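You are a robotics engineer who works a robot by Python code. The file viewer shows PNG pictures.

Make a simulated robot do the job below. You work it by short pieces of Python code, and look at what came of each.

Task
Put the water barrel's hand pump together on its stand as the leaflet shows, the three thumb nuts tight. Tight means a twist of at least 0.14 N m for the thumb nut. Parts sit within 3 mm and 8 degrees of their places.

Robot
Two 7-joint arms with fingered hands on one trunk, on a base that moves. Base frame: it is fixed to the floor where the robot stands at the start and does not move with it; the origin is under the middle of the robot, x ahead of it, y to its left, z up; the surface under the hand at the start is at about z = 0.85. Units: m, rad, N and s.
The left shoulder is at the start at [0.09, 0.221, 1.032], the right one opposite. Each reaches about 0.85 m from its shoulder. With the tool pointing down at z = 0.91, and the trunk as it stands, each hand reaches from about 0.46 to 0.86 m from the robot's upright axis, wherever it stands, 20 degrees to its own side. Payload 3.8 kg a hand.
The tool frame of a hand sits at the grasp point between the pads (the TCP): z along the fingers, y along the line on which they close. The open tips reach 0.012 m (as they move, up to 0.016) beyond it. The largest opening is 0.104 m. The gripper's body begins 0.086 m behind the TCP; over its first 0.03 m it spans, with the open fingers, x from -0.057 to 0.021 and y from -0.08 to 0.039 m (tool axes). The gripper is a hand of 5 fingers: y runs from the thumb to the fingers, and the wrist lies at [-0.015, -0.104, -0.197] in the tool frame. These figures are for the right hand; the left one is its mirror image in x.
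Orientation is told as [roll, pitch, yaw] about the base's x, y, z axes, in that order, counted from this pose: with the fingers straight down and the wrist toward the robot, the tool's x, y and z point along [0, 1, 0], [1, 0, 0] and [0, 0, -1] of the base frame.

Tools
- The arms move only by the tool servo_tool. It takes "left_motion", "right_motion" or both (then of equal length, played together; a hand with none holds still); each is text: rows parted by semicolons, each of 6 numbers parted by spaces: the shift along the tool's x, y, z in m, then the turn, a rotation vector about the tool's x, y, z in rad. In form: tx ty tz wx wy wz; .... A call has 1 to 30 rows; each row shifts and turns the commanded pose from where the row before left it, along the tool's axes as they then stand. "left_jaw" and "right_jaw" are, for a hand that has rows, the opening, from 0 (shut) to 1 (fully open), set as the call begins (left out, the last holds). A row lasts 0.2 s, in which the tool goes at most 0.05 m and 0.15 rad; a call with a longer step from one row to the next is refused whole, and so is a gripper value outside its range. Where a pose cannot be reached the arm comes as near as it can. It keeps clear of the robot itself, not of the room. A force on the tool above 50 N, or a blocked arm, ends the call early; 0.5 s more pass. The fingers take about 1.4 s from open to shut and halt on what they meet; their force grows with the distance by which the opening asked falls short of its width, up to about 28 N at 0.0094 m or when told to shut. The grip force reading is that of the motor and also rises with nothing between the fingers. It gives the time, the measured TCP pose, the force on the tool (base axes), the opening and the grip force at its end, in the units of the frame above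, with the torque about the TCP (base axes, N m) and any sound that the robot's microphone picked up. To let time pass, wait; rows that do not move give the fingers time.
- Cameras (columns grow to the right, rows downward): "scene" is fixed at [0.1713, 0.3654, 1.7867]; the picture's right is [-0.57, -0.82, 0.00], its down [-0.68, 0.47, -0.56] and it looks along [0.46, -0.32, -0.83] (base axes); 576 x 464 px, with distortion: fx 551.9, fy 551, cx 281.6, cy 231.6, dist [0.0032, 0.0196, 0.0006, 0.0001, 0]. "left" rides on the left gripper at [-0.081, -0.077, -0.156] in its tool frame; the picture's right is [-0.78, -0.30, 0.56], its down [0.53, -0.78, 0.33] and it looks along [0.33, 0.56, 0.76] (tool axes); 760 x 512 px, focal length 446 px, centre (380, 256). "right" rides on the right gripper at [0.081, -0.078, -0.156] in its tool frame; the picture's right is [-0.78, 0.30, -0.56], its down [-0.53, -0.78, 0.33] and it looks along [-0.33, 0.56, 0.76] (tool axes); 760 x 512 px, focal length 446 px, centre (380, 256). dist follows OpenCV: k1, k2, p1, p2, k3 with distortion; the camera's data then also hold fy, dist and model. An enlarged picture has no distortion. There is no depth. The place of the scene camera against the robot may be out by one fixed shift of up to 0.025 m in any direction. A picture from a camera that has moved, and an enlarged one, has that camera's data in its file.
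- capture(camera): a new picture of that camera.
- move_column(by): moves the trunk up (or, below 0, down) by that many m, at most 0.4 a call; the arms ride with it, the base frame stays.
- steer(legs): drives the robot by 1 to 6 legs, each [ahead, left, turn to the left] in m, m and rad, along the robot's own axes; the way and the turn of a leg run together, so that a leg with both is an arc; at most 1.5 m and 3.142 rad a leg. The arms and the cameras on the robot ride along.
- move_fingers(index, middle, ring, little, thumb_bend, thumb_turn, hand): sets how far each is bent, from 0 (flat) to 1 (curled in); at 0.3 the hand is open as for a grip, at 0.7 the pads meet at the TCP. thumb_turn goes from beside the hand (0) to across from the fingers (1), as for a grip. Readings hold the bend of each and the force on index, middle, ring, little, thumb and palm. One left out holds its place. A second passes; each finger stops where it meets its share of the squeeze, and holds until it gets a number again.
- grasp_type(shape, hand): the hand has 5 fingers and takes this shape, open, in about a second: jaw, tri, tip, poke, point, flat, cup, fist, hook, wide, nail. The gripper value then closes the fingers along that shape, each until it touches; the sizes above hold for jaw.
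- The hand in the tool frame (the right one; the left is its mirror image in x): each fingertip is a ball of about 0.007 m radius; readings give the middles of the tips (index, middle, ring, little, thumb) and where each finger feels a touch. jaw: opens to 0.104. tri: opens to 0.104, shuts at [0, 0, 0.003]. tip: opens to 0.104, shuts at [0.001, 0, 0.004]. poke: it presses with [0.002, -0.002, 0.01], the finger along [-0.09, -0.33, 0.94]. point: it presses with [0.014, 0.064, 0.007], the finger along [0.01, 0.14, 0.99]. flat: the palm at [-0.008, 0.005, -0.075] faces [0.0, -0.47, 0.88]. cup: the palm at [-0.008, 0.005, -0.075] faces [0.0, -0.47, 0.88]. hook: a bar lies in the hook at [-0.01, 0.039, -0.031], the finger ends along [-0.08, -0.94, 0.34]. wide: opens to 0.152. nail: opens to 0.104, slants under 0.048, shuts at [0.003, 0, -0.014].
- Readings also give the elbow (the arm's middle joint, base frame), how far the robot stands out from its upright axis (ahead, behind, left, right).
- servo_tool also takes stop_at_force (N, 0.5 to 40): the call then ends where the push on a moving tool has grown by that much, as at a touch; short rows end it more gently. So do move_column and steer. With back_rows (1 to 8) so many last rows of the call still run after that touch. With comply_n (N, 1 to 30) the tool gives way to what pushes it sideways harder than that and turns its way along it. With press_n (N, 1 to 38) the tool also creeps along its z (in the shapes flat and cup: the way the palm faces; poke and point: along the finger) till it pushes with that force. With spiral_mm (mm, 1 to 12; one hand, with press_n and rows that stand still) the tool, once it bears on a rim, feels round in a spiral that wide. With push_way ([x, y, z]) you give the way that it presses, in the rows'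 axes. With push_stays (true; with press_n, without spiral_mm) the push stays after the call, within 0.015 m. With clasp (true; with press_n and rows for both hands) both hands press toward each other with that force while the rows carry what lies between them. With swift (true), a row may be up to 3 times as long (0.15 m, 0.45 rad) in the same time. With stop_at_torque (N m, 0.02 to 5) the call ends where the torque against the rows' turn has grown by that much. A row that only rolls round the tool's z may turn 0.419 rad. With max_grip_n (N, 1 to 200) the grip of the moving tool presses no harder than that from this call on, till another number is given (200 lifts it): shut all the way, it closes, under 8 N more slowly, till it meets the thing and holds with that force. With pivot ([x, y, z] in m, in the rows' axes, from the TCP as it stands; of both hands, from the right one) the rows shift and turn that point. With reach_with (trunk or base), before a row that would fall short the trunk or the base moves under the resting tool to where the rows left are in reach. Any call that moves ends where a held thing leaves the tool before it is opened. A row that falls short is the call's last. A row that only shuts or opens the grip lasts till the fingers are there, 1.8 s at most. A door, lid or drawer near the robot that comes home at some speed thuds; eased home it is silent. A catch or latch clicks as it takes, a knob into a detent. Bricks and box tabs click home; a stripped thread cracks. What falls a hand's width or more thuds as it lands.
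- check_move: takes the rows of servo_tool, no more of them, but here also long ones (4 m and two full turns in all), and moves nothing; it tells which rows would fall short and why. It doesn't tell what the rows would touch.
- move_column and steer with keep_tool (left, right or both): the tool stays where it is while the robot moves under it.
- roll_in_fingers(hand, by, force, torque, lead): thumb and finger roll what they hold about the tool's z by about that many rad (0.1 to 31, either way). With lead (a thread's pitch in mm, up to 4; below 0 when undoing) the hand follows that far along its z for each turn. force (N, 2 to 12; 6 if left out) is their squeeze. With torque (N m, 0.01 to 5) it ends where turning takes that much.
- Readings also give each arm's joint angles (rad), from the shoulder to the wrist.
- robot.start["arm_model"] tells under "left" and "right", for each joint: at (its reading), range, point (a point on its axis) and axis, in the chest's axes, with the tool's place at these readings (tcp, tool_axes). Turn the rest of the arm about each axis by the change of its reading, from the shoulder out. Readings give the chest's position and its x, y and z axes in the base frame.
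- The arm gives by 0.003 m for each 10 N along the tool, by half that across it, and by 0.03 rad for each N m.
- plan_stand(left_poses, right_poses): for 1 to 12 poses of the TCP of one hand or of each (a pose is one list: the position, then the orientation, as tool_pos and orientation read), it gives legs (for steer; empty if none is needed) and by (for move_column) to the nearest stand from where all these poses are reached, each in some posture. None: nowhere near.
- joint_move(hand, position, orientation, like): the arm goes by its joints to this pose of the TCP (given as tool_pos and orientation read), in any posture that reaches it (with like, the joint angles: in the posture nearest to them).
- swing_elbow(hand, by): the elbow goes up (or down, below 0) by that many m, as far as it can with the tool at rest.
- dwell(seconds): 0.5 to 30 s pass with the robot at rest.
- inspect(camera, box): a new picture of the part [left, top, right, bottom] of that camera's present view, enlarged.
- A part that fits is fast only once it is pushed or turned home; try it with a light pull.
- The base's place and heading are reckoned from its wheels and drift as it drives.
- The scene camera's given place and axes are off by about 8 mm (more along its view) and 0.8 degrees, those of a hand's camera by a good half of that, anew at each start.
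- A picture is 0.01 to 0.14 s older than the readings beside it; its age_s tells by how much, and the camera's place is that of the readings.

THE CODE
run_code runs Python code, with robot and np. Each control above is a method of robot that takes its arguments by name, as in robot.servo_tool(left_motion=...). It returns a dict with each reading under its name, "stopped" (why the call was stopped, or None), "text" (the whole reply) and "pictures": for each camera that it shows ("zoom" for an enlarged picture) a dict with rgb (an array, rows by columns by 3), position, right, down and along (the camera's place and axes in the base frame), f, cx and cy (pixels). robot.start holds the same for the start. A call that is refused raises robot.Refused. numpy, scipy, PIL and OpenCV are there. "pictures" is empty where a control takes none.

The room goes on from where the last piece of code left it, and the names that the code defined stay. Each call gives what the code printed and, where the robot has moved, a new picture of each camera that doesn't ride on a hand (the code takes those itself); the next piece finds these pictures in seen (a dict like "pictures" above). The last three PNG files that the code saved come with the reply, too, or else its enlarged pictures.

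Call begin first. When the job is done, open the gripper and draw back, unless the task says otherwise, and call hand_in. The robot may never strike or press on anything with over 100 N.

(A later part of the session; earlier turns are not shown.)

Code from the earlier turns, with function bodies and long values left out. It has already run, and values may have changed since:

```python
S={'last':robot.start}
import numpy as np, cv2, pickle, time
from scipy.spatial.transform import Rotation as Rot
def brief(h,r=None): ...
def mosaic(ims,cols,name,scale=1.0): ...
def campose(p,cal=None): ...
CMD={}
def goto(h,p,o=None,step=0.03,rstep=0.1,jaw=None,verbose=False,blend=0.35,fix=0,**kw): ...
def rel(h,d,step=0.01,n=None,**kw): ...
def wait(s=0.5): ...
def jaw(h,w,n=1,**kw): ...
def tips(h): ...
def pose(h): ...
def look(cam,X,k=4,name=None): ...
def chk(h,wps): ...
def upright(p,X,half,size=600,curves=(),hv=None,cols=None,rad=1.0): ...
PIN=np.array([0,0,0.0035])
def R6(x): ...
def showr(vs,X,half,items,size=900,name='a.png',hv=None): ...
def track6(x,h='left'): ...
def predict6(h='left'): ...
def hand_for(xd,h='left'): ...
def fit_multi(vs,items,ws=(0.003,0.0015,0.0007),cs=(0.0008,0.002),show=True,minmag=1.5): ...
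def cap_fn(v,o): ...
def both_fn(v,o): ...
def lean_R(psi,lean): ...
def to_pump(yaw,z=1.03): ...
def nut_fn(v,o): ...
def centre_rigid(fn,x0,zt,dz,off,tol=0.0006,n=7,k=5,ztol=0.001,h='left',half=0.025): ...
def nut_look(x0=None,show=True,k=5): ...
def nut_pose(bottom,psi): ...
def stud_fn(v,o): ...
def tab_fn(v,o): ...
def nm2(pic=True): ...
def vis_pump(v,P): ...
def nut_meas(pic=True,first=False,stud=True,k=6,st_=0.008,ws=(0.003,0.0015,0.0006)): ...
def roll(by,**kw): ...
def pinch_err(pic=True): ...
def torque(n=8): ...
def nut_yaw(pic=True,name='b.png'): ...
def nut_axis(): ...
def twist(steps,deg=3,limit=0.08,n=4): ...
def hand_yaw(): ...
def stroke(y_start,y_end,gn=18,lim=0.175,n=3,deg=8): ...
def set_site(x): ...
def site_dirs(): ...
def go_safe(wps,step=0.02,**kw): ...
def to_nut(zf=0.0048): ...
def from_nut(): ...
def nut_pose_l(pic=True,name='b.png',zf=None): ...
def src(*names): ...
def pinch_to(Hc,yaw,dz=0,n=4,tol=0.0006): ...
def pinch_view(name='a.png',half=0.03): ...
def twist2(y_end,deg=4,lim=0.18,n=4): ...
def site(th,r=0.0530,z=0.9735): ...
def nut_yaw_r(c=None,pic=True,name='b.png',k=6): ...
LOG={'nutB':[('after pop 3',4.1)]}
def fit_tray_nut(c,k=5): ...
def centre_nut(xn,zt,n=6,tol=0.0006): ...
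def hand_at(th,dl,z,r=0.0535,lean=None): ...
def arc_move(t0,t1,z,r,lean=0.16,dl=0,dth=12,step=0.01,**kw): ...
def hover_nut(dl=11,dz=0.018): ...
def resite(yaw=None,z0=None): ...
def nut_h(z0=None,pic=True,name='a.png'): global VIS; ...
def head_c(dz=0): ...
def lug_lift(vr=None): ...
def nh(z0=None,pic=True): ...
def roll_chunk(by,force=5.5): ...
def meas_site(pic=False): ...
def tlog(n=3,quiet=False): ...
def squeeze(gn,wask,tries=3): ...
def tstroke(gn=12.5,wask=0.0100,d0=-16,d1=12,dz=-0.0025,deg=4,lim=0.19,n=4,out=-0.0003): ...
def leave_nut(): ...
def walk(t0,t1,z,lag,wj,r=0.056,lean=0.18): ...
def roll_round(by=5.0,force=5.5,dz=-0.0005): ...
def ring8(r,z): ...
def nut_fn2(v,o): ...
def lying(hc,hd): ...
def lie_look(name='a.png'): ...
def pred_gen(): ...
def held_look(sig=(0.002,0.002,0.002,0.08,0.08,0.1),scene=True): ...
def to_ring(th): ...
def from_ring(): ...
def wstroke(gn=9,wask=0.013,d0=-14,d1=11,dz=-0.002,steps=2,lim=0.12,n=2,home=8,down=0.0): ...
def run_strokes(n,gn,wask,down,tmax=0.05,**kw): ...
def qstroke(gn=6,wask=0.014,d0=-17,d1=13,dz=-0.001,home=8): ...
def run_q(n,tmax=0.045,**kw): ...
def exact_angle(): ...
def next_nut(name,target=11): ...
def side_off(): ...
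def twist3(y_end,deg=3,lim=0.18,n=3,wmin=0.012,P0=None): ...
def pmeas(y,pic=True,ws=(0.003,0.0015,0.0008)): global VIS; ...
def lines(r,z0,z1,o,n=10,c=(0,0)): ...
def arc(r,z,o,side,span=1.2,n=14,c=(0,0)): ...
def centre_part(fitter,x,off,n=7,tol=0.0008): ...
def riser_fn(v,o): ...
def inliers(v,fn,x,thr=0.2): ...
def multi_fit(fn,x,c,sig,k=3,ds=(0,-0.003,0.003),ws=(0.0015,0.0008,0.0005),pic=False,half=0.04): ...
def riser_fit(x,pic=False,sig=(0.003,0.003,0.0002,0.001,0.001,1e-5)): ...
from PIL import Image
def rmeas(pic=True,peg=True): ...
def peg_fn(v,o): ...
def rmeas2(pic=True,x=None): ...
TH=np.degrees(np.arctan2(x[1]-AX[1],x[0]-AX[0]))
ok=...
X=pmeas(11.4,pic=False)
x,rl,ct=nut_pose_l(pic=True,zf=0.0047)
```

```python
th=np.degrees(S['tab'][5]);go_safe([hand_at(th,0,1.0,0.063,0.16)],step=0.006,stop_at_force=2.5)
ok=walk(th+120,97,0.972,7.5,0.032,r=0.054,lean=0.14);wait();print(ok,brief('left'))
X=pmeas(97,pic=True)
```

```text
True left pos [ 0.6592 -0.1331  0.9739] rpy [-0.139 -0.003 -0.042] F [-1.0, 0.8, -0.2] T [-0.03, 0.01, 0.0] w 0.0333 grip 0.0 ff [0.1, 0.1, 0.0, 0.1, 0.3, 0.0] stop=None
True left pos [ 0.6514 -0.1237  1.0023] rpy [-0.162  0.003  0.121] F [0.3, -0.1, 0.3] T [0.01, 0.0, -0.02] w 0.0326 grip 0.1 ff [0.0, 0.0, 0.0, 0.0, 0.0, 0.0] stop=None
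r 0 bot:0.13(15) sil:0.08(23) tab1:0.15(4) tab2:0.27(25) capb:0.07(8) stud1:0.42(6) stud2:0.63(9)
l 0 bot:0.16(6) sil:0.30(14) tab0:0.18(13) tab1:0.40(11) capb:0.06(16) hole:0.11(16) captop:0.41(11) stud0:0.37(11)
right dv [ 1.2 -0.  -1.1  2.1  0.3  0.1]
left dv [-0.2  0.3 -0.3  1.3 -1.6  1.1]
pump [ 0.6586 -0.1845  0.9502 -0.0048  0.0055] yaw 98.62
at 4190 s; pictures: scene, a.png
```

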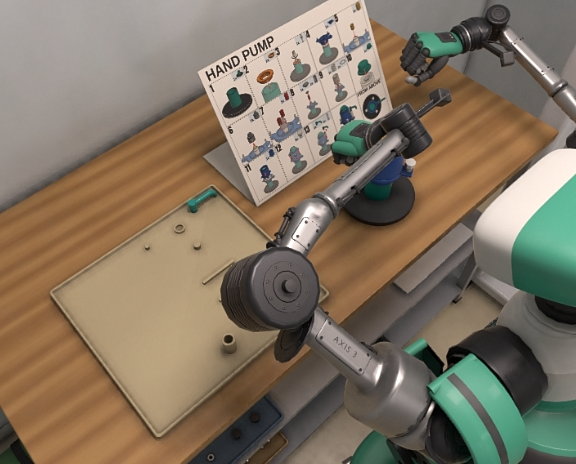

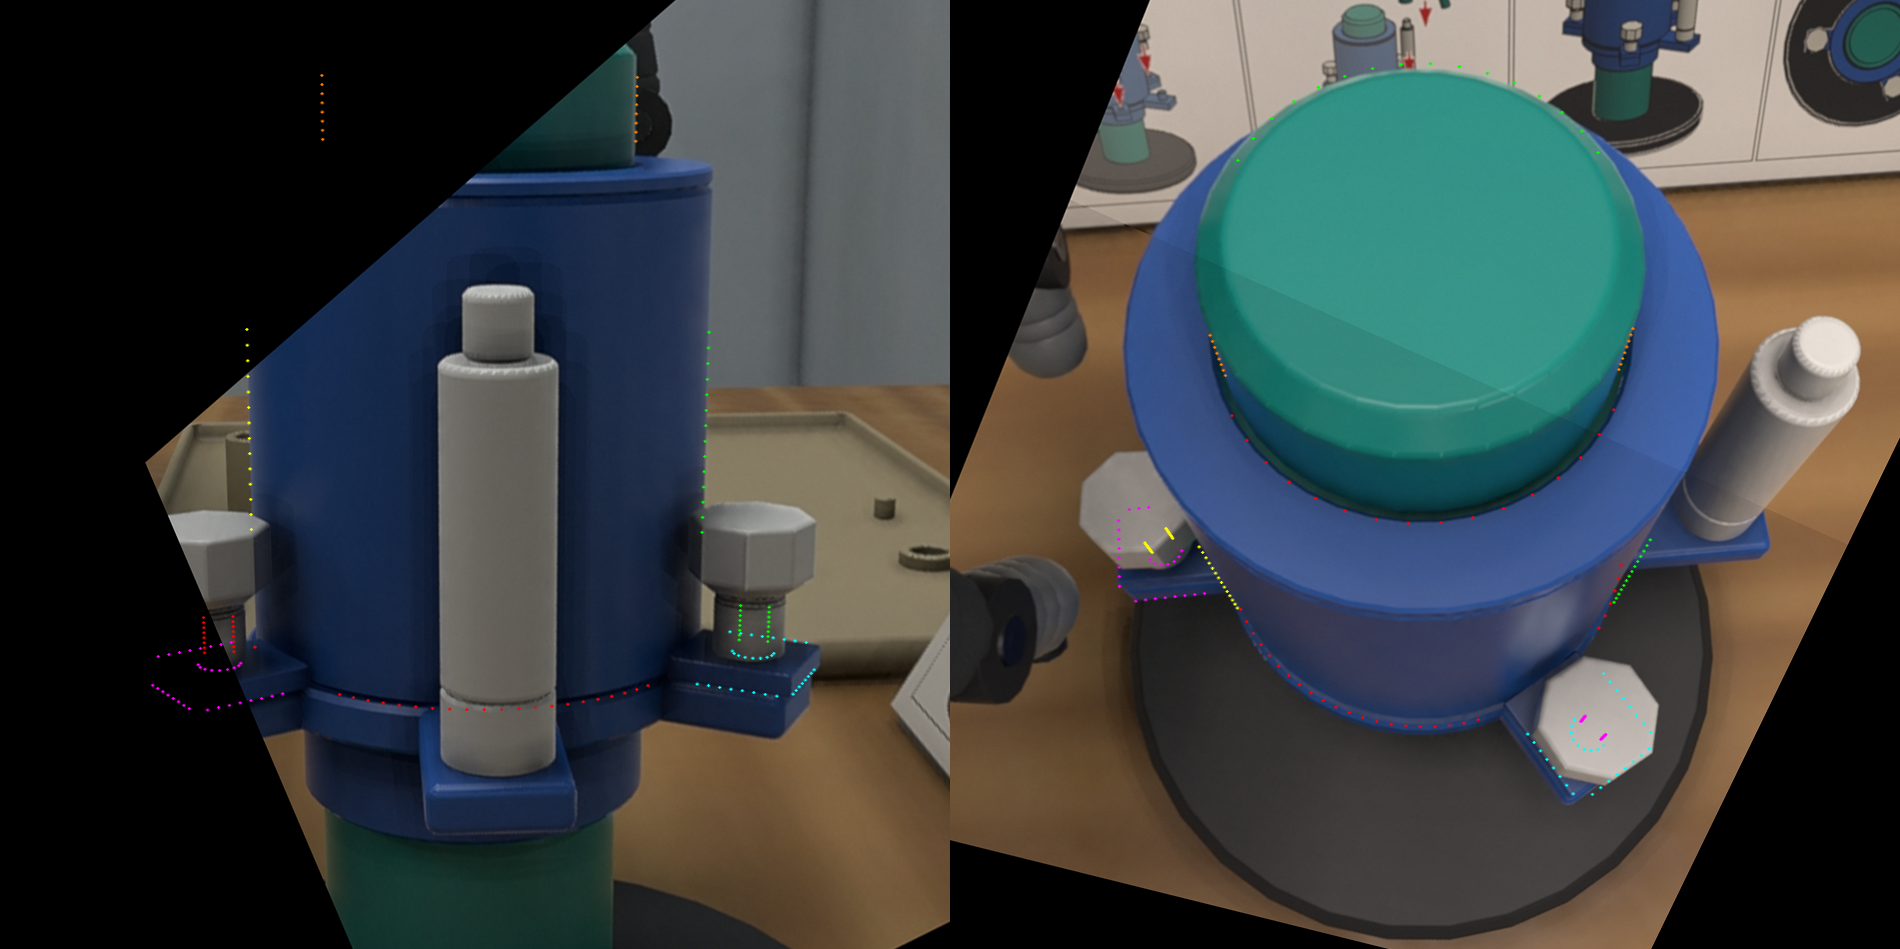

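```python
VIS=None
vl=look('left',site(-82,0.06,0.985),3);vr=look('right',site(-82,0.06,0.985),3);vr['dv']=S['dvr2'].copy();vl['dv']=np.zeros(6)
XRS=fit_multi([vl,vr],[(riser_fn,np.r_[site(-82,0.06,0.9506)+[0.001,0,0],0,0,0],(0.003,0.003,0.0005,0.02,0.02,1e-5))],ws=(0.003,0.0015,0.0006))[0];print(XRS)
ok=go_safe([(site(97,0.09,1.03),lean_R(0.12,0.12)),([0.72,0.03,1.06],lean_R(0.14,0.05)),([0.81,0.17,1.0],lean_R(0.14,0.0))],step=0.02)
SV=[];C_=np.array([0.8445,0.135,0.872])
for p,R in [([0.84,0.175,0.94],lean_R(0.14,0.0)),([0.84,0.20,0.93],lean_R(-0.7,0.0)),([0.82,0.20,0.94],lean_R(0.14,-0.45))]:
    if not go_safe([(p,R)],step=0.015): break
    wait();SV.append(look('left',C_,4));print(np.round(campose(SV[-1])[0],3))
mosaic([upright(v,C_,0.045,660) for v in SV],3,'a.png')
```

```text
l 0 body:0.04(28) foot:0.07(8) groove:0.09(5) ptop:0.02(14)
r 0 body:0.19(28) foot:0.07(10) groove:0.13(8) ptop:0.04(13) peg:0.06(10)
left dv [ 0.6 -0.3 -0.6  0.3  1.1 -0.2]
right dv [ 0.2 -0.5  0.2  1.2  0.4 -0.6]
[ 0.6657 -0.2452  0.9505 -0.0022 -0.0028 -0.    ]
[0.78  0.082 1.093]
[0.732 0.184 1.082]
[0.767 0.053 1.042]
at 4203 s; pictures: scene, a.png
```

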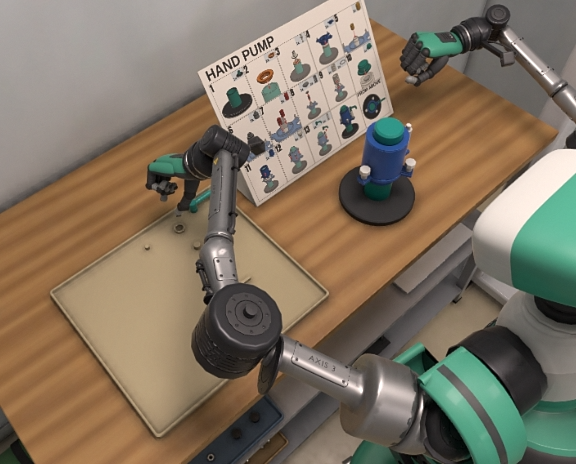

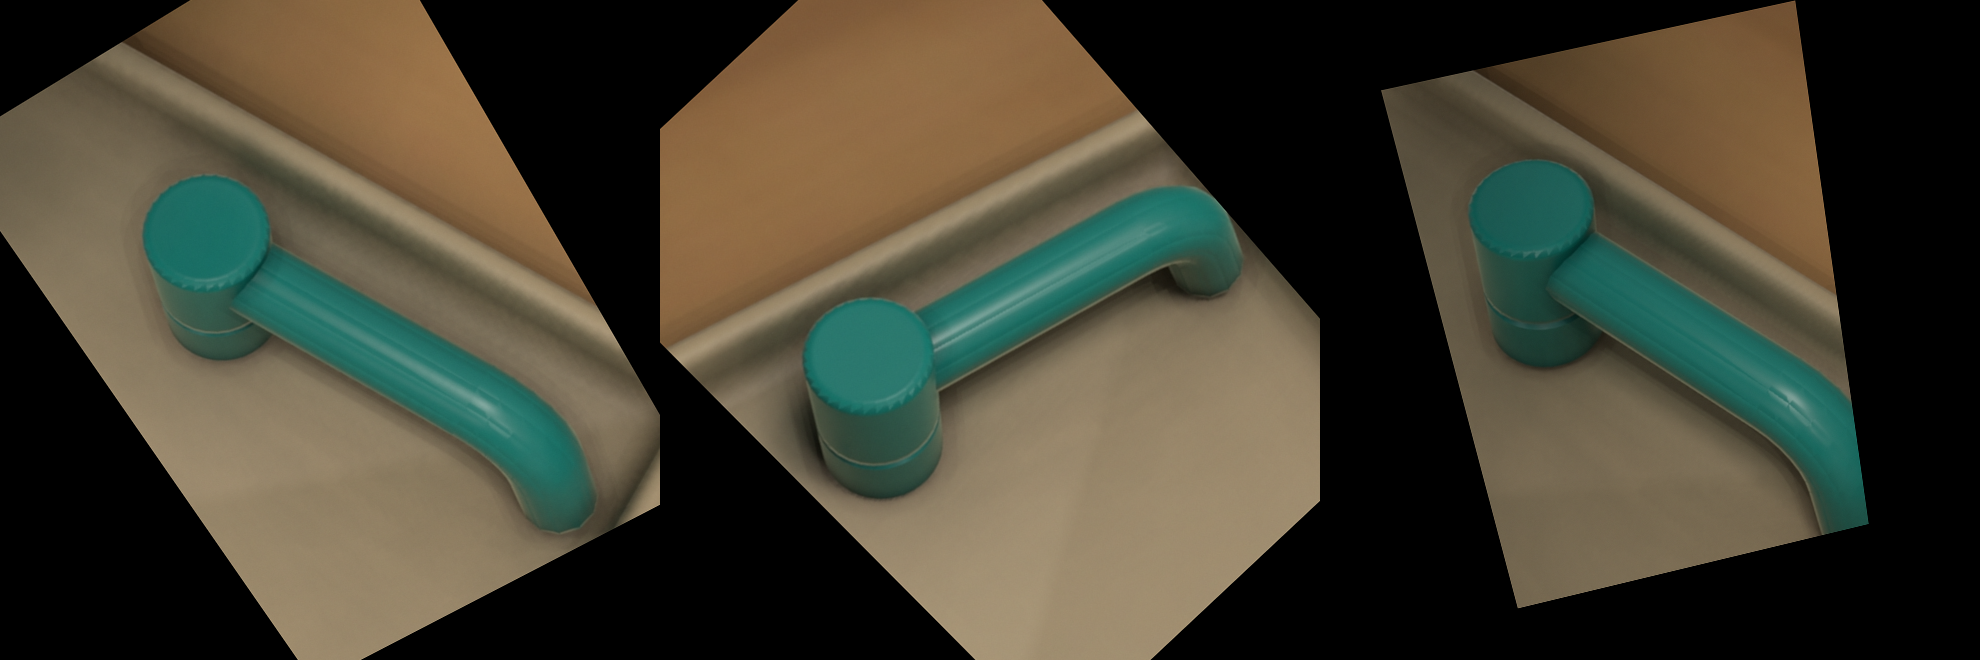

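```python
SPT=dict(r=0.0084,h=0.027,ra=0.0056,za=0.0195,x0=0.014,x1=0.040)
def spout_fn(v,o):
    q=SPT;out=[]
    P,T=lines(q['r'],0.002,q['h']-0.002,o,10)
    # drop the silhouette side hidden by / merging with the arm
    d=o-P;tt=-P[:,1]/d[:,1];Hh=P+tt[:,None]*d
    k=~((Hh[:,0]>0.006)&(np.abs(Hh[:,2]-q['za'])<0.011))
    out.append(('body',(P[k],T[k])))
    for nm,z,rr in (('foot',0.0003,q['r']-0.0002),('groove',0.0108,q['r'])):
        P,T=arc(rr,z,o,'near',1.2,12);d=o-P;A=np.array([0,0,q['za']]);n=np.cross(d,[1.,0,0]);n/=np.linalg.norm(n,axis=1)[:,None];dist=np.abs(((P-A)*n).sum(1))
        tt=-((P-A)[:,1:]*d[:,1:]).sum(1)/(d[:,1:]**2).sum(1);k=~((dist<q['ra']+0.001)&(tt>0)&(P[:,0]+tt*d[:,0]>0));out.append((nm,(P[k],T[k])))
    out.append(('top',arc(q['r']-0.0003,q['h']-0.0004,o,'far',1.2,14)))
    dd=(o-[0,0,q['za']])[1:];D=np.linalg.norm(dd)
    if D>0.03:
        a0=np.arctan2(dd[1],dd[0]);b=np.arccos(q['ra']/D);xs=np.linspace(q['x0'],q['x1'],12)
        out.append(('arm',(np.vstack([np.c_[xs,np.full(12,q['ra']*np.cos(a0+s*b)),np.full(12,q['za']+q['ra']*np.sin(a0+s*b))] for s in (1,-1)]),np.tile([1.,0,0],(24,1)))))
    return [a for a in out if len(a[1][0])>1]
for v in SV: v['dv']=np.zeros(6)
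XS_=np.r_[0.8415,0.1554,0.857,0,0,np.radians(-82)]
XS_=fit_multi(SV,[(spout_fn,XS_,(0.003,0.003,0.001,0.01,0.01,0.1))],ws=(0.003,0.0015,0.0008))[0];print(XS_,np.degrees(XS_[5]))
showr(SV,C_+[0,0.005,0],0.036,[(spout_fn,XS_)],660)
```

```text
l 0 body:0.28(13) foot:0.18(9) groove:0.14(7) top:0.06(14) arm:0.38(23)
l 0 body:0.11(15) foot:0.17(11) groove:0.06(12) top:0.10(14) arm:0.23(24)
l 0 body:0.29(10) foot:0.45(8) groove:0.22(8) top:0.08(14) arm:0.28(24)
left dv [-0.2  0.1 -0.1 -0.4 -0.5  0. ]
left dv [-0.1  0.3  0.2 -0.3 -0.5  0.5]
left dv [ 0.3 -0.2 -0.1  0.2  0.3 -0.1]
[ 0.8411  0.1535  0.8574 -0.0122  0.0083 -1.4357] -82.25712261806623
at 4203 s; pictures: a.png
```

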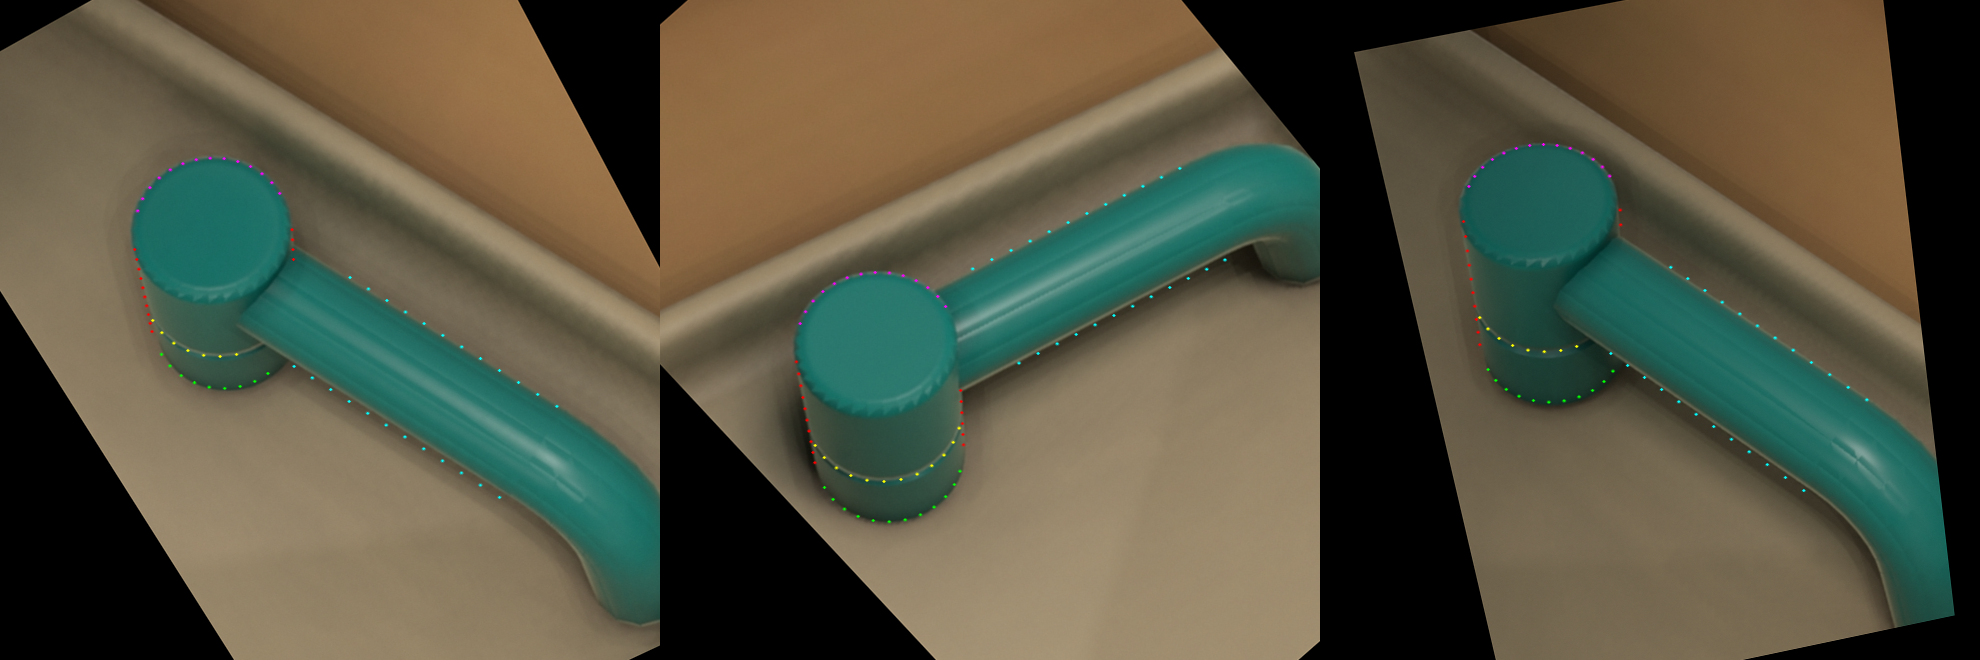

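```python
best=None
for za in (0.0195,0.0205,0.0215):
  for h_ in (0.027,0.028):
    SPT.update(ra=0.0050,za=za,h=h_)
    for v in SV: v['dv']=np.zeros(6)
    y=fit_multi(SV,[(spout_fn,XS_.copy(),(0.003,0.003,0.001,0.01,0.01,0.1))],ws=(0.0015,0.0008),show=False)[0];n=sum(inliers(v,spout_fn,y,0.12) for v in SV);print(za,h_,n,np.round(y,4))
    if best is None or n>best[0]: best=(n,za,h_,y)
SPT.update(za=best[1],h=best[2]);XS_=best[3]
def spout_fit(x,pic=False,sig=(0.003,0.003,0.0002,0.002,0.002,0.05)): return multi_fit(spout_fn,x,x[:3]+R6(x)@[0.01,0,0.018],sig,pic=pic,half=0.04)
RSP=lean_R(XS_[5]+np.pi/2,-0.08)
ok=go_safe([(XS_[:3]+[0,0.01,0.07]-RSP@PIN,RSP),(XS_[:3]+[0,0,0.042]-RSP@PIN,RSP)],step=0.008,stop_at_force=2);wait();print(ok,brief('left'),PIN)
x=spout_fit(XS_.copy(),pic=True);print(x)
```

```text
0.0195 0.027 119 [ 0.8406  0.1528  0.8584 -0.0236  0.0053 -1.4259]
0.0195 0.028 97 [ 0.841   0.1529  0.8575 -0.0211 -0.0041 -1.4145]
0.0205 0.027 106 [ 0.8407  0.1529  0.8582 -0.0203  0.0057 -1.4396]
0.0205 0.028 113 [ 0.841   0.1529  0.8575 -0.0218 -0.0059 -1.4288]
0.0215 0.027 88 [ 0.8408  0.1529  0.8581 -0.0194  0.0059 -1.4538]
0.0215 0.028 102 [ 0.8411  0.153   0.8573 -0.0207 -0.0054 -1.443 ]
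True left pos [0.8419 0.1494 0.9036] rpy [0.081 0.    0.144] F [0.1, 0.5, 0.3] T [0.0, -0.02, -0.02] w 0.0326 grip 0.1 ff [0.1, 0.0, 0.0, 0.1, 0.1, 0.0] stop=None [0.     0.     0.0035]
[42][ 0.8404  0.1519  0.8584 -0.0238  0.005  -1.4263]
at 4207 s; pictures: scene, a.png
```

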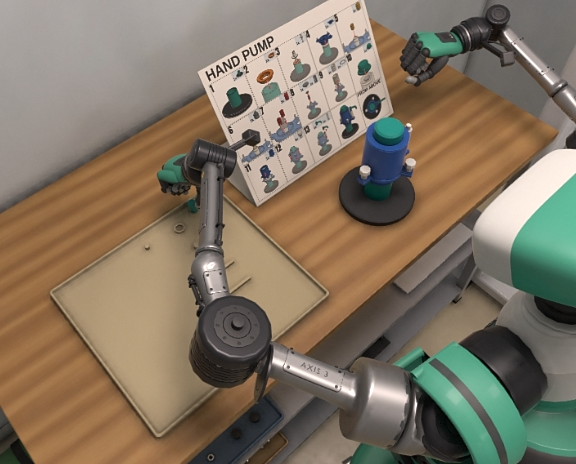

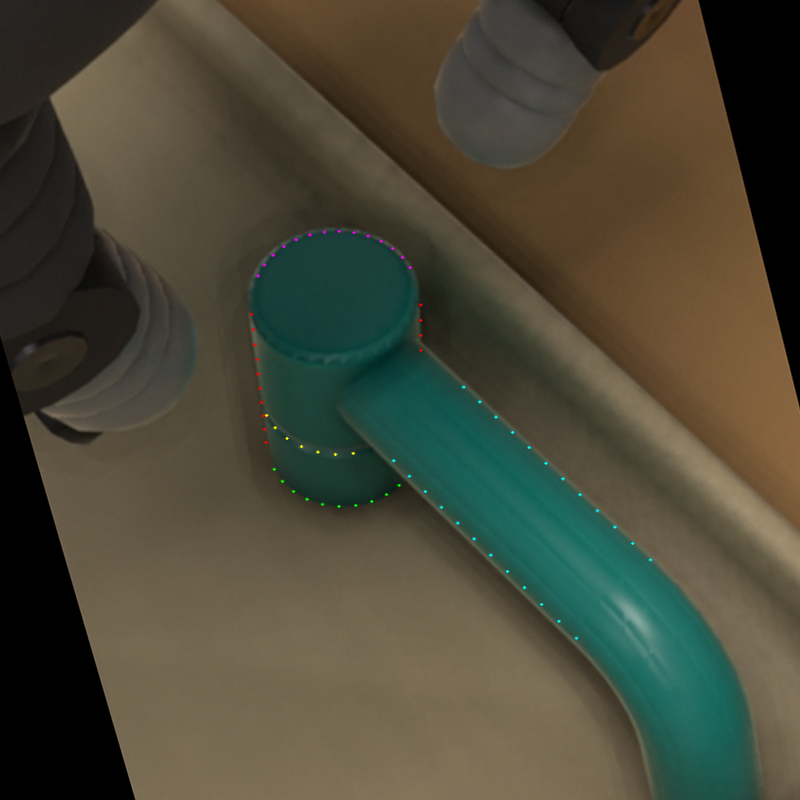

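```python
SPT.update(za=0.0200,h=0.0275);XS_=np.r_[0.8405,0.1522,0.8577,-0.015,0,-1.4275]
jaw('left',0.029,max_grip_n=4)
x,e=centre_part(spout_fit,XS_.copy(),np.array([0,0,0.031]),n=3,tol=0.0015)
x,e=centre_part(spout_fit,x,np.array([0.0003,0,0.0205]),n=7,tol=0.0006)
x=spout_fit(x,pic=True);print(x,brief('left'))
```

```text
[39][  0.2   0.6 -11.4] [44][ 1.5 -0.4  1.6] [40][ 0.9 -0.3 -0.9] 
[44][  1.   -0.7 -11.3] [44][-2.4 -1.9  0.4] [42][-1.1 -0.6 -0.7] [35][ 0.3  1.3 -1. ] [44][-0.9  1.  -1.1] [44][0.6 0.6 0.1] [45][1.8 2.2 0.3] 
[43][ 0.8404  0.1537  0.8577 -0.0167 -0.0034 -1.4441] left pos [0.8402 0.149  0.8814] rpy [ 0.08  -0.001  0.146] F [0.0, 0.6, 0.2] T [0.01, 0.01, 0.0] w 0.0301 grip 0.0 ff [0.1, 0.1, 0.0, 0.0, 0.0, 0.0] stop=None
at 4218 s; pictures: scene, a.png
```

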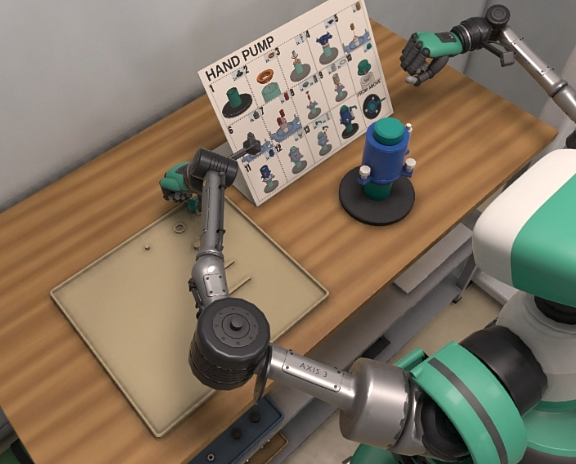

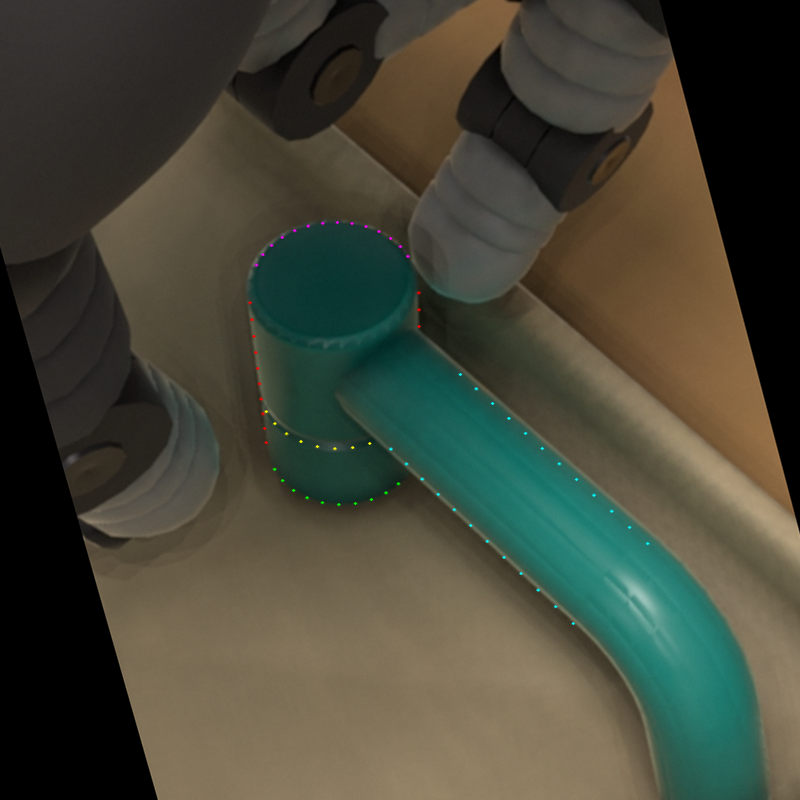

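```python
def in_tool(x,off):
    p,R=pose('left');return R.T@(x[:3]+R6(x)@off-p)-PIN
for i in range(2):
    wait();x=spout_fit(x);print(np.round(in_tool(x,np.array([0,0,0.0205]))*1000,1),np.round(pose('left')[0],4),np.round(x[:3],4),np.round(CMD['left'][0],4))
x,e=centre_part(spout_fit,x,np.array([0.0,0,0.0205]),n=7,tol=0.0007)
x=spout_fit(x,pic=True);print(np.round(in_tool(x,np.array([0,0,0.0205]))*1000,1),brief('left'),tips('left'))
```

```text
[44][ 2.3  2.  -0.2] [0.8388 0.1513 0.8814] [0.8404 0.1538 0.8578] [0.8403 0.1507 0.8817]
[45][ 2.3  2.  -0.2] [0.8388 0.1513 0.8814] [0.8404 0.1538 0.8578] [0.8403 0.1507 0.8817]
[45][1.6 2.5 0.3] [43][ 1.7 -0.2  0. ] [45][-1.1 -0.3  0.1] [45][ 0.3 -1.2  0.9] [45][ 0.4  0.6 -1.1] 
[45][0.4 0.5 1.1] left pos [0.8418 0.15   0.8829] rpy [ 0.08  -0.001  0.145] F [0.1, -0.2, -0.2] T [-0.01, 0.04, 0.03] w 0.0301 grip 0.1 ff [0.0, 0.0, 0.1, 0.0, 0.0, 0.0] stop=None [[0.8614 0.1557 0.8788]
 [0.8356 0.157  0.9306]
 [0.8298 0.172  0.9401]
 [0.8275 0.1815 0.9469]
 [0.8177 0.1496 0.8801]]
at 4223 s; pictures: scene, a.png
```

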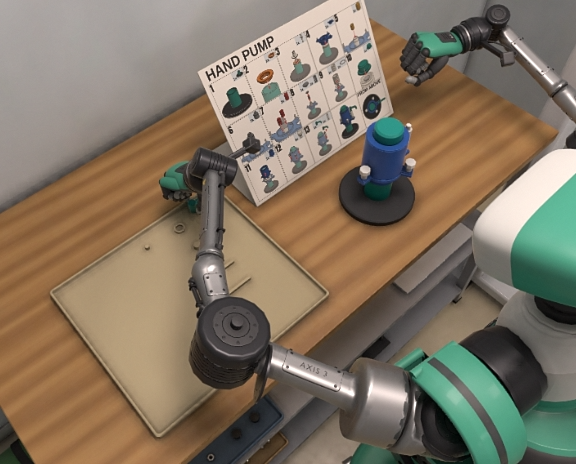

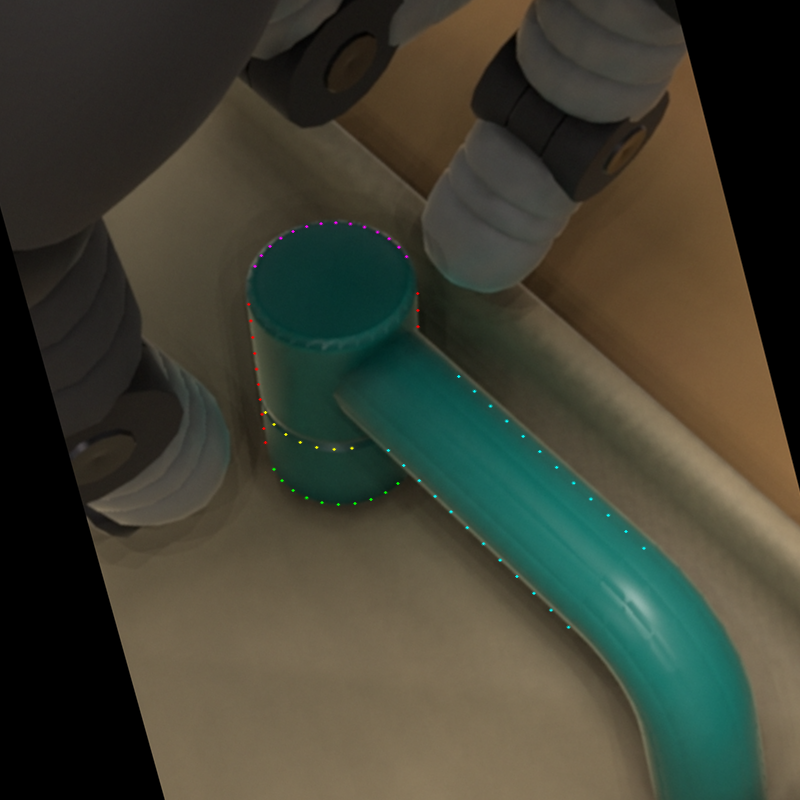

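```python
jaw('left',0.0,max_grip_n=4);wait(1.0);print(brief('left'))
SG=(0.003,0.003,0.002,0.05,0.05,0.1)
x=spout_fit(x,sig=(0.002,0.002,0.0003,0.02,0.02,0.05));print(x,np.round(in_tool(x,np.array([0,0,0.0205]))*1000,1));track6(x)
r=rel('left',[0,0,0.005],step=0.0015,stop_at_force=2.5);wait();print(brief('left'))
x=spout_fit(predict6(),pic=True,sig=(0.001,0.001,0.001,0.05,0.05,0.05));print(x,np.round(in_tool(x,np.array([0,0,0.0205]))*1000,1))
```

```text
left pos [0.8419 0.1499 0.8831] rpy [ 0.08  -0.001  0.145] F [-0.3, -0.7, 0.9] T [0.0, -0.01, -0.02] w 0.0100 grip 4.1 ff [5.0, 0.0, 0.0, 0.0, 4.5, 0.0] stop=None
[34][ 0.8402  0.1529  0.8579 -0.0266  0.0014 -1.4527] [0.8 0.  1.3]
left pos [0.8446 0.1501 0.8877] rpy [ 0.08  -0.001  0.145] F [0.3, -1.7, 0.5] T [-0.06, 0.0, -0.02] w 0.0100 grip 3.9 ff [4.6, 0.0, 0.0, 0.0, 4.6, 0.1] stop=None
[35][ 0.8421  0.1536  0.863  -0.0181  0.0089 -1.4392] [ 1.3 -0.5  0.8]
at 4227 s; pictures: scene, a.png
```

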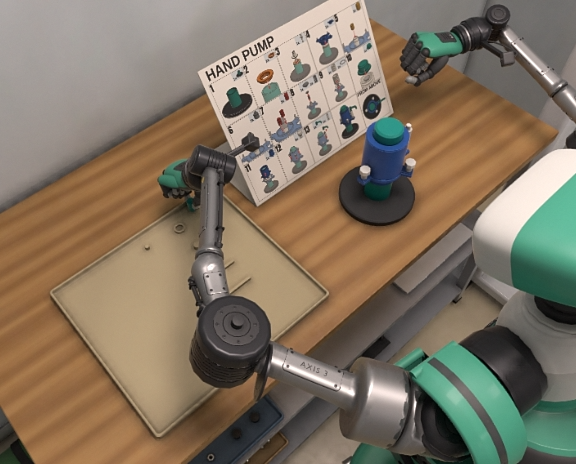

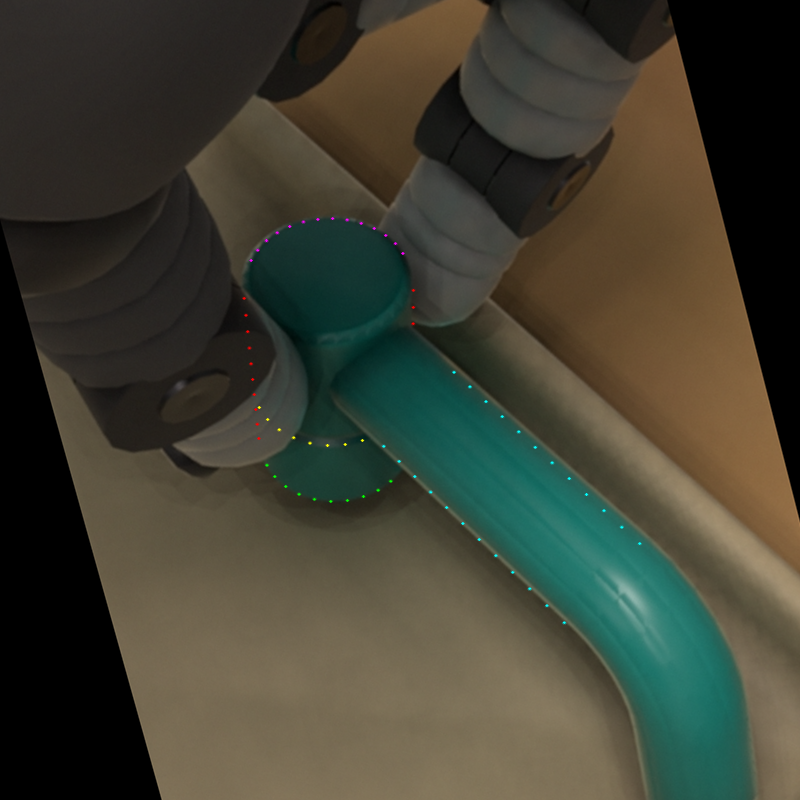

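```python
track6(x)
r=rel('left',[-0.001,0,0.012],step=0.002,stop_at_force=2.5);print(r['stopped'])
r=rel('left',[-0.005,0.003,0.03],step=0.006);wait(1.0);print(brief('left'))
x=spout_fit(predict6(),pic=True,sig=(0.001,0.001,0.001,0.08,0.08,0.05));print(x,np.round(in_tool(x,np.array([0,0,0.0205]))*1000,1))
Image.fromarray(robot.capture(camera='left')['pictures']['left']['rgb']).save('b.png')
```

```text
None
left pos [0.8364 0.1541 0.9294] rpy [ 0.08  -0.001  0.144] F [0.0, 0.4, 0.1] T [-0.01, 0.0, -0.03] w 0.0100 grip 4.1 ff [4.6, 0.0, 0.1, 0.0, 4.7, 0.0] stop=None
[43][ 0.834   0.1577  0.905   0.0016  0.0097 -1.4304] [ 1.  -0.5  0.5]
at 4232 s; pictures: scene, a.png, b.png
```

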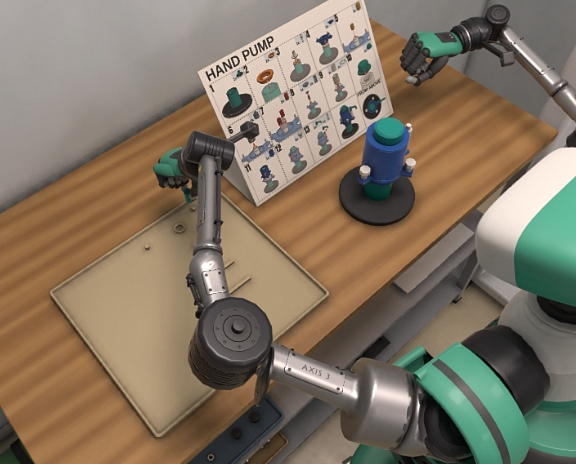

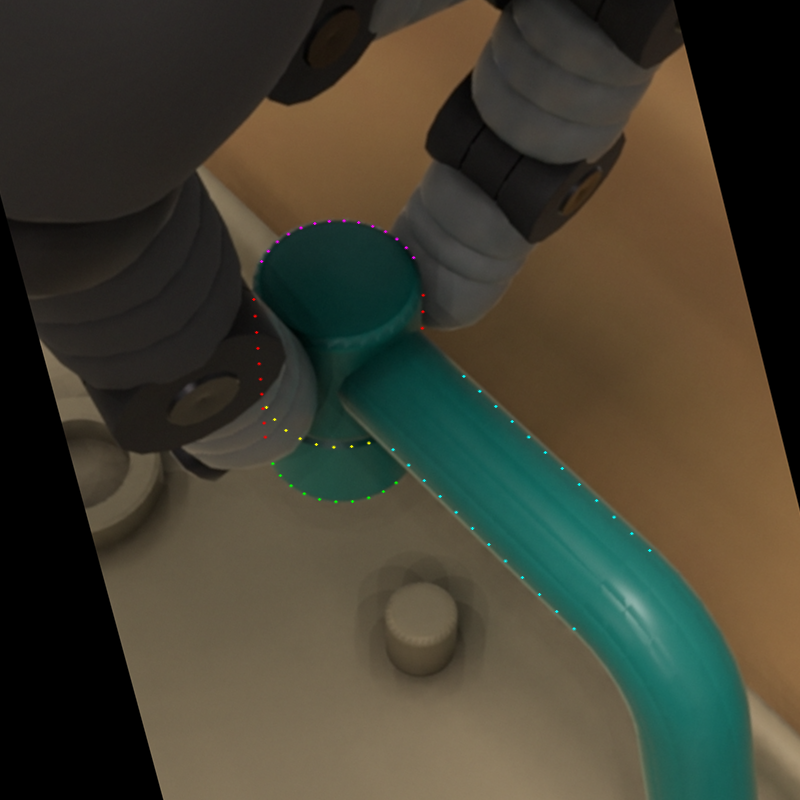

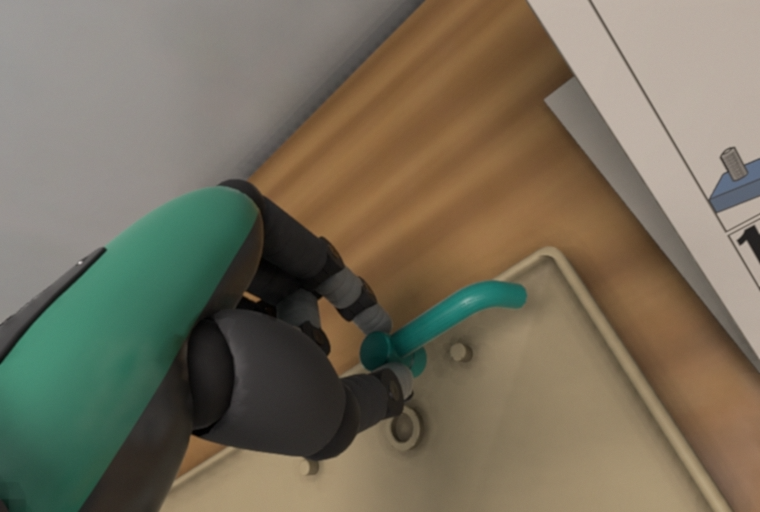

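```python
track6(x);YAW=np.radians(-82.3)
def sp_pose(foot,yaw=None): return hand_for(np.r_[foot,0,0,YAW if yaw is None else yaw])
R=CMD['left'][1]
w=[([0.77,0.15,1.02],R),([0.685,0.03,1.115],R),([0.668,-0.255,1.115],R),sp_pose(XRS[:3]+[0.0007,-0.005,0.095])]
print(np.round(w[-1][0],4),np.round(Rot.from_matrix(w[-1][1]@R.T).as_rotvec(),3))
ok=go_safe(w[:3],step=0.015);ok=ok and go_safe(w[3:],step=0.006,stop_at_force=2);wait(1.0);print(ok,brief('left'))
c=XRS[:3]+[0.002,-0.015,0.09]
vl=look('left',c,3);vr=look('right',c,3);vr['dv']=S['dvr2'].copy();vl['dv']=np.zeros(6)
showr([vl,vr],c,0.05,[(spout_fn,predict6()),(riser_fn,XRS)],900)
```

```text
[ 0.6671 -0.2514  1.0699] [-0.002 -0.011 -0.005]
True left pos [ 0.6692 -0.2514  1.0685] rpy [ 0.073 -0.005  0.136] F [-0.5, 1.0, 0.2] T [-0.01, 0.0, 0.01] w 0.0086 grip 3.8 ff [4.5, 0.0, 0.1, 0.1, 4.4, 0.0] stop=None
at 4245 s; pictures: scene, a.png
```

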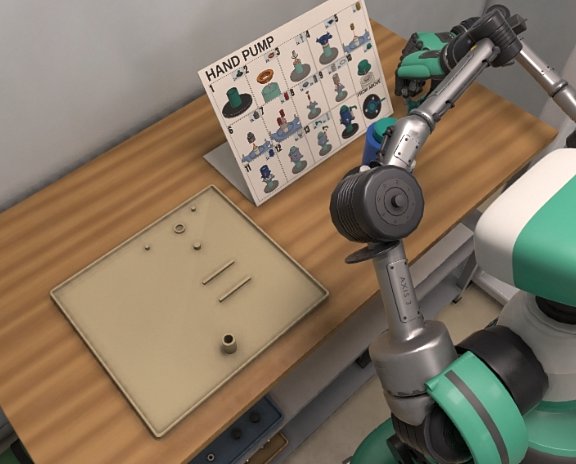

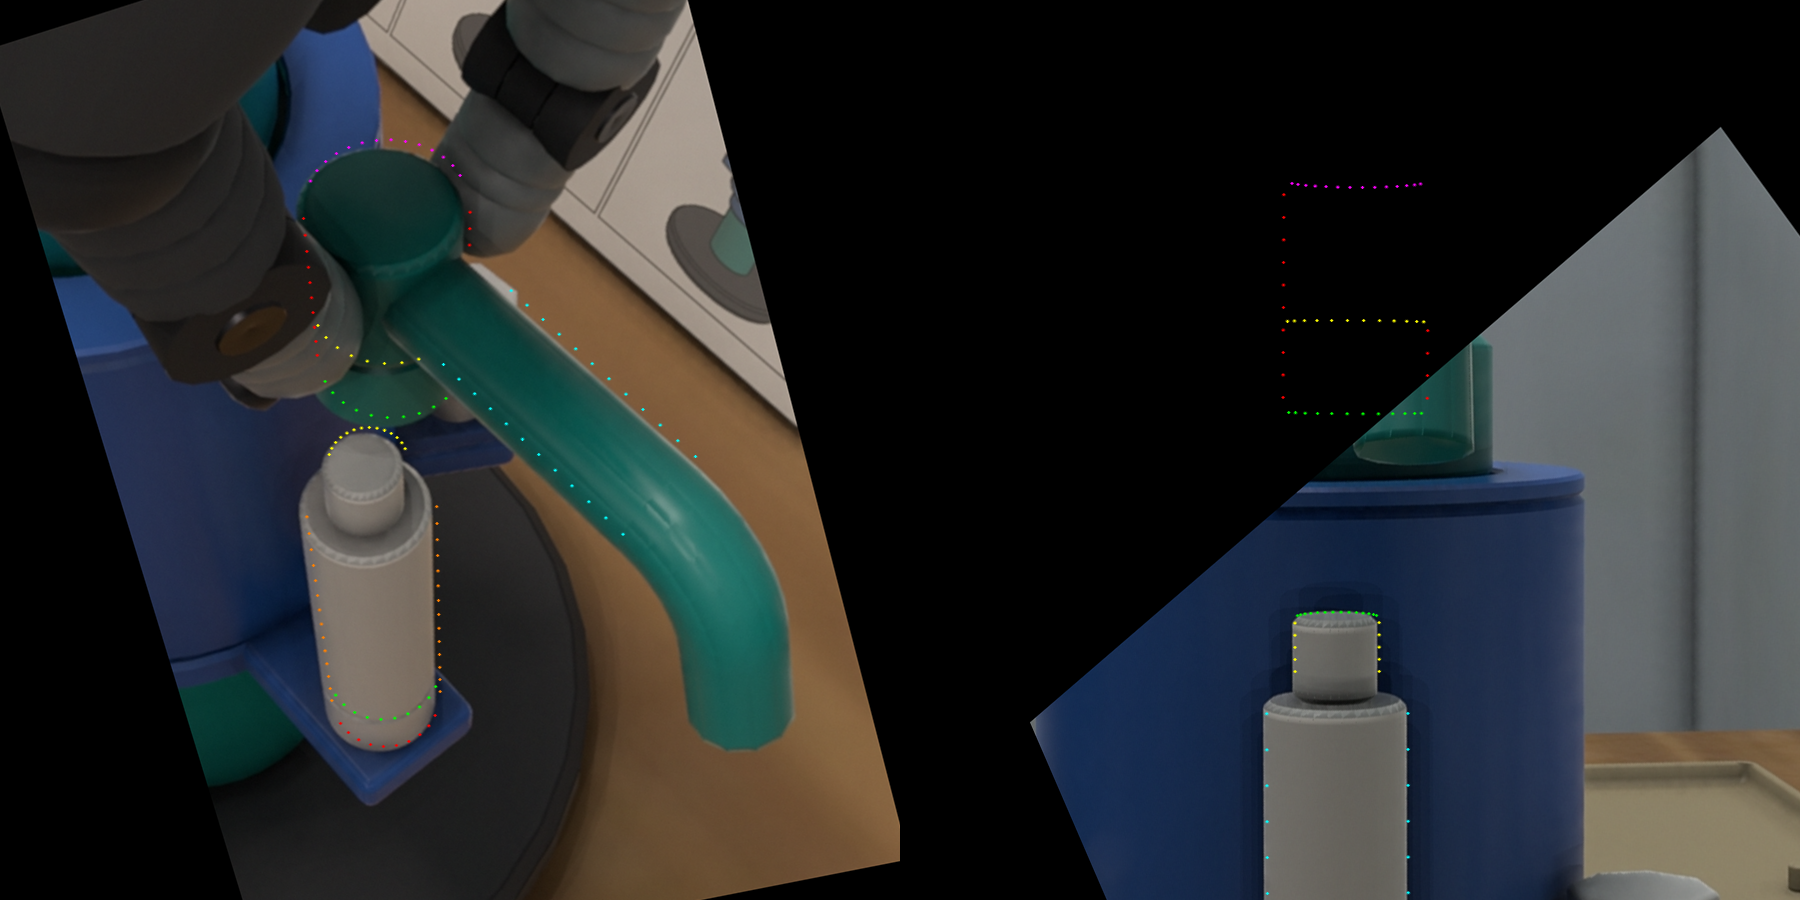

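```python
p,R=CMD['right'];Q=Rot.from_rotvec([0,0,np.radians(-22)]).as_matrix();c0=XRS[:3]
p2=c0+Q@(p-c0)+[0,0,0.04];R2=Q@R
print(np.round(p2,3),chk('right',[(p+[-0.01,0,0.02],R),(p2,R2)]))
if chk('right',[(p+[-0.01,0,0.02],R),(p2,R2)])=='every row is in reach':
    goto('right',p+[-0.015,0,0.01],R,step=0.01,stop_at_force=3);r=goto('right',p2,R2,step=0.012,rstep=0.05,stop_at_force=3);print(r['stopped']);wait(1.0)
print(brief('right'),brief('left'))
c=XRS[:3]+[0.002,-0.015,0.09]
vl=look('left',c,3);vr=look('right',c,3);vr['dv']=np.zeros(6);vl['dv']=np.zeros(6);print(campose(vr)[0])
showr([vl,vr],c,0.05,[(spout_fn,predict6()),(riser_fn,XRS)],900)
```

```text
[ 0.744 -0.393  1.017] every row is in reach
None
right pos [ 0.7428 -0.3949  1.0162] rpy [ 0.005 -0.718  0.959] F [-0.3, 0.4, 1.0] T [0.02, 0.0, -0.05] w 0.0000 grip 0.1 ff [0.1, 0.0, 0.0, 0.1, 0.0, 0.0] stop=None left pos [ 0.6692 -0.2514  1.0685] rpy [ 0.077 -0.006  0.135] F [0.1, -0.3, -0.9] T [0.01, 0.01, 0.02] w 0.0086 grip 4.2 ff [4.4, 0.1, 0.1, 0.0, 4.4, 0.1] stop=None
[ 0.5807 -0.4816  1.0896]
at 4250 s; pictures: scene, a.png
```

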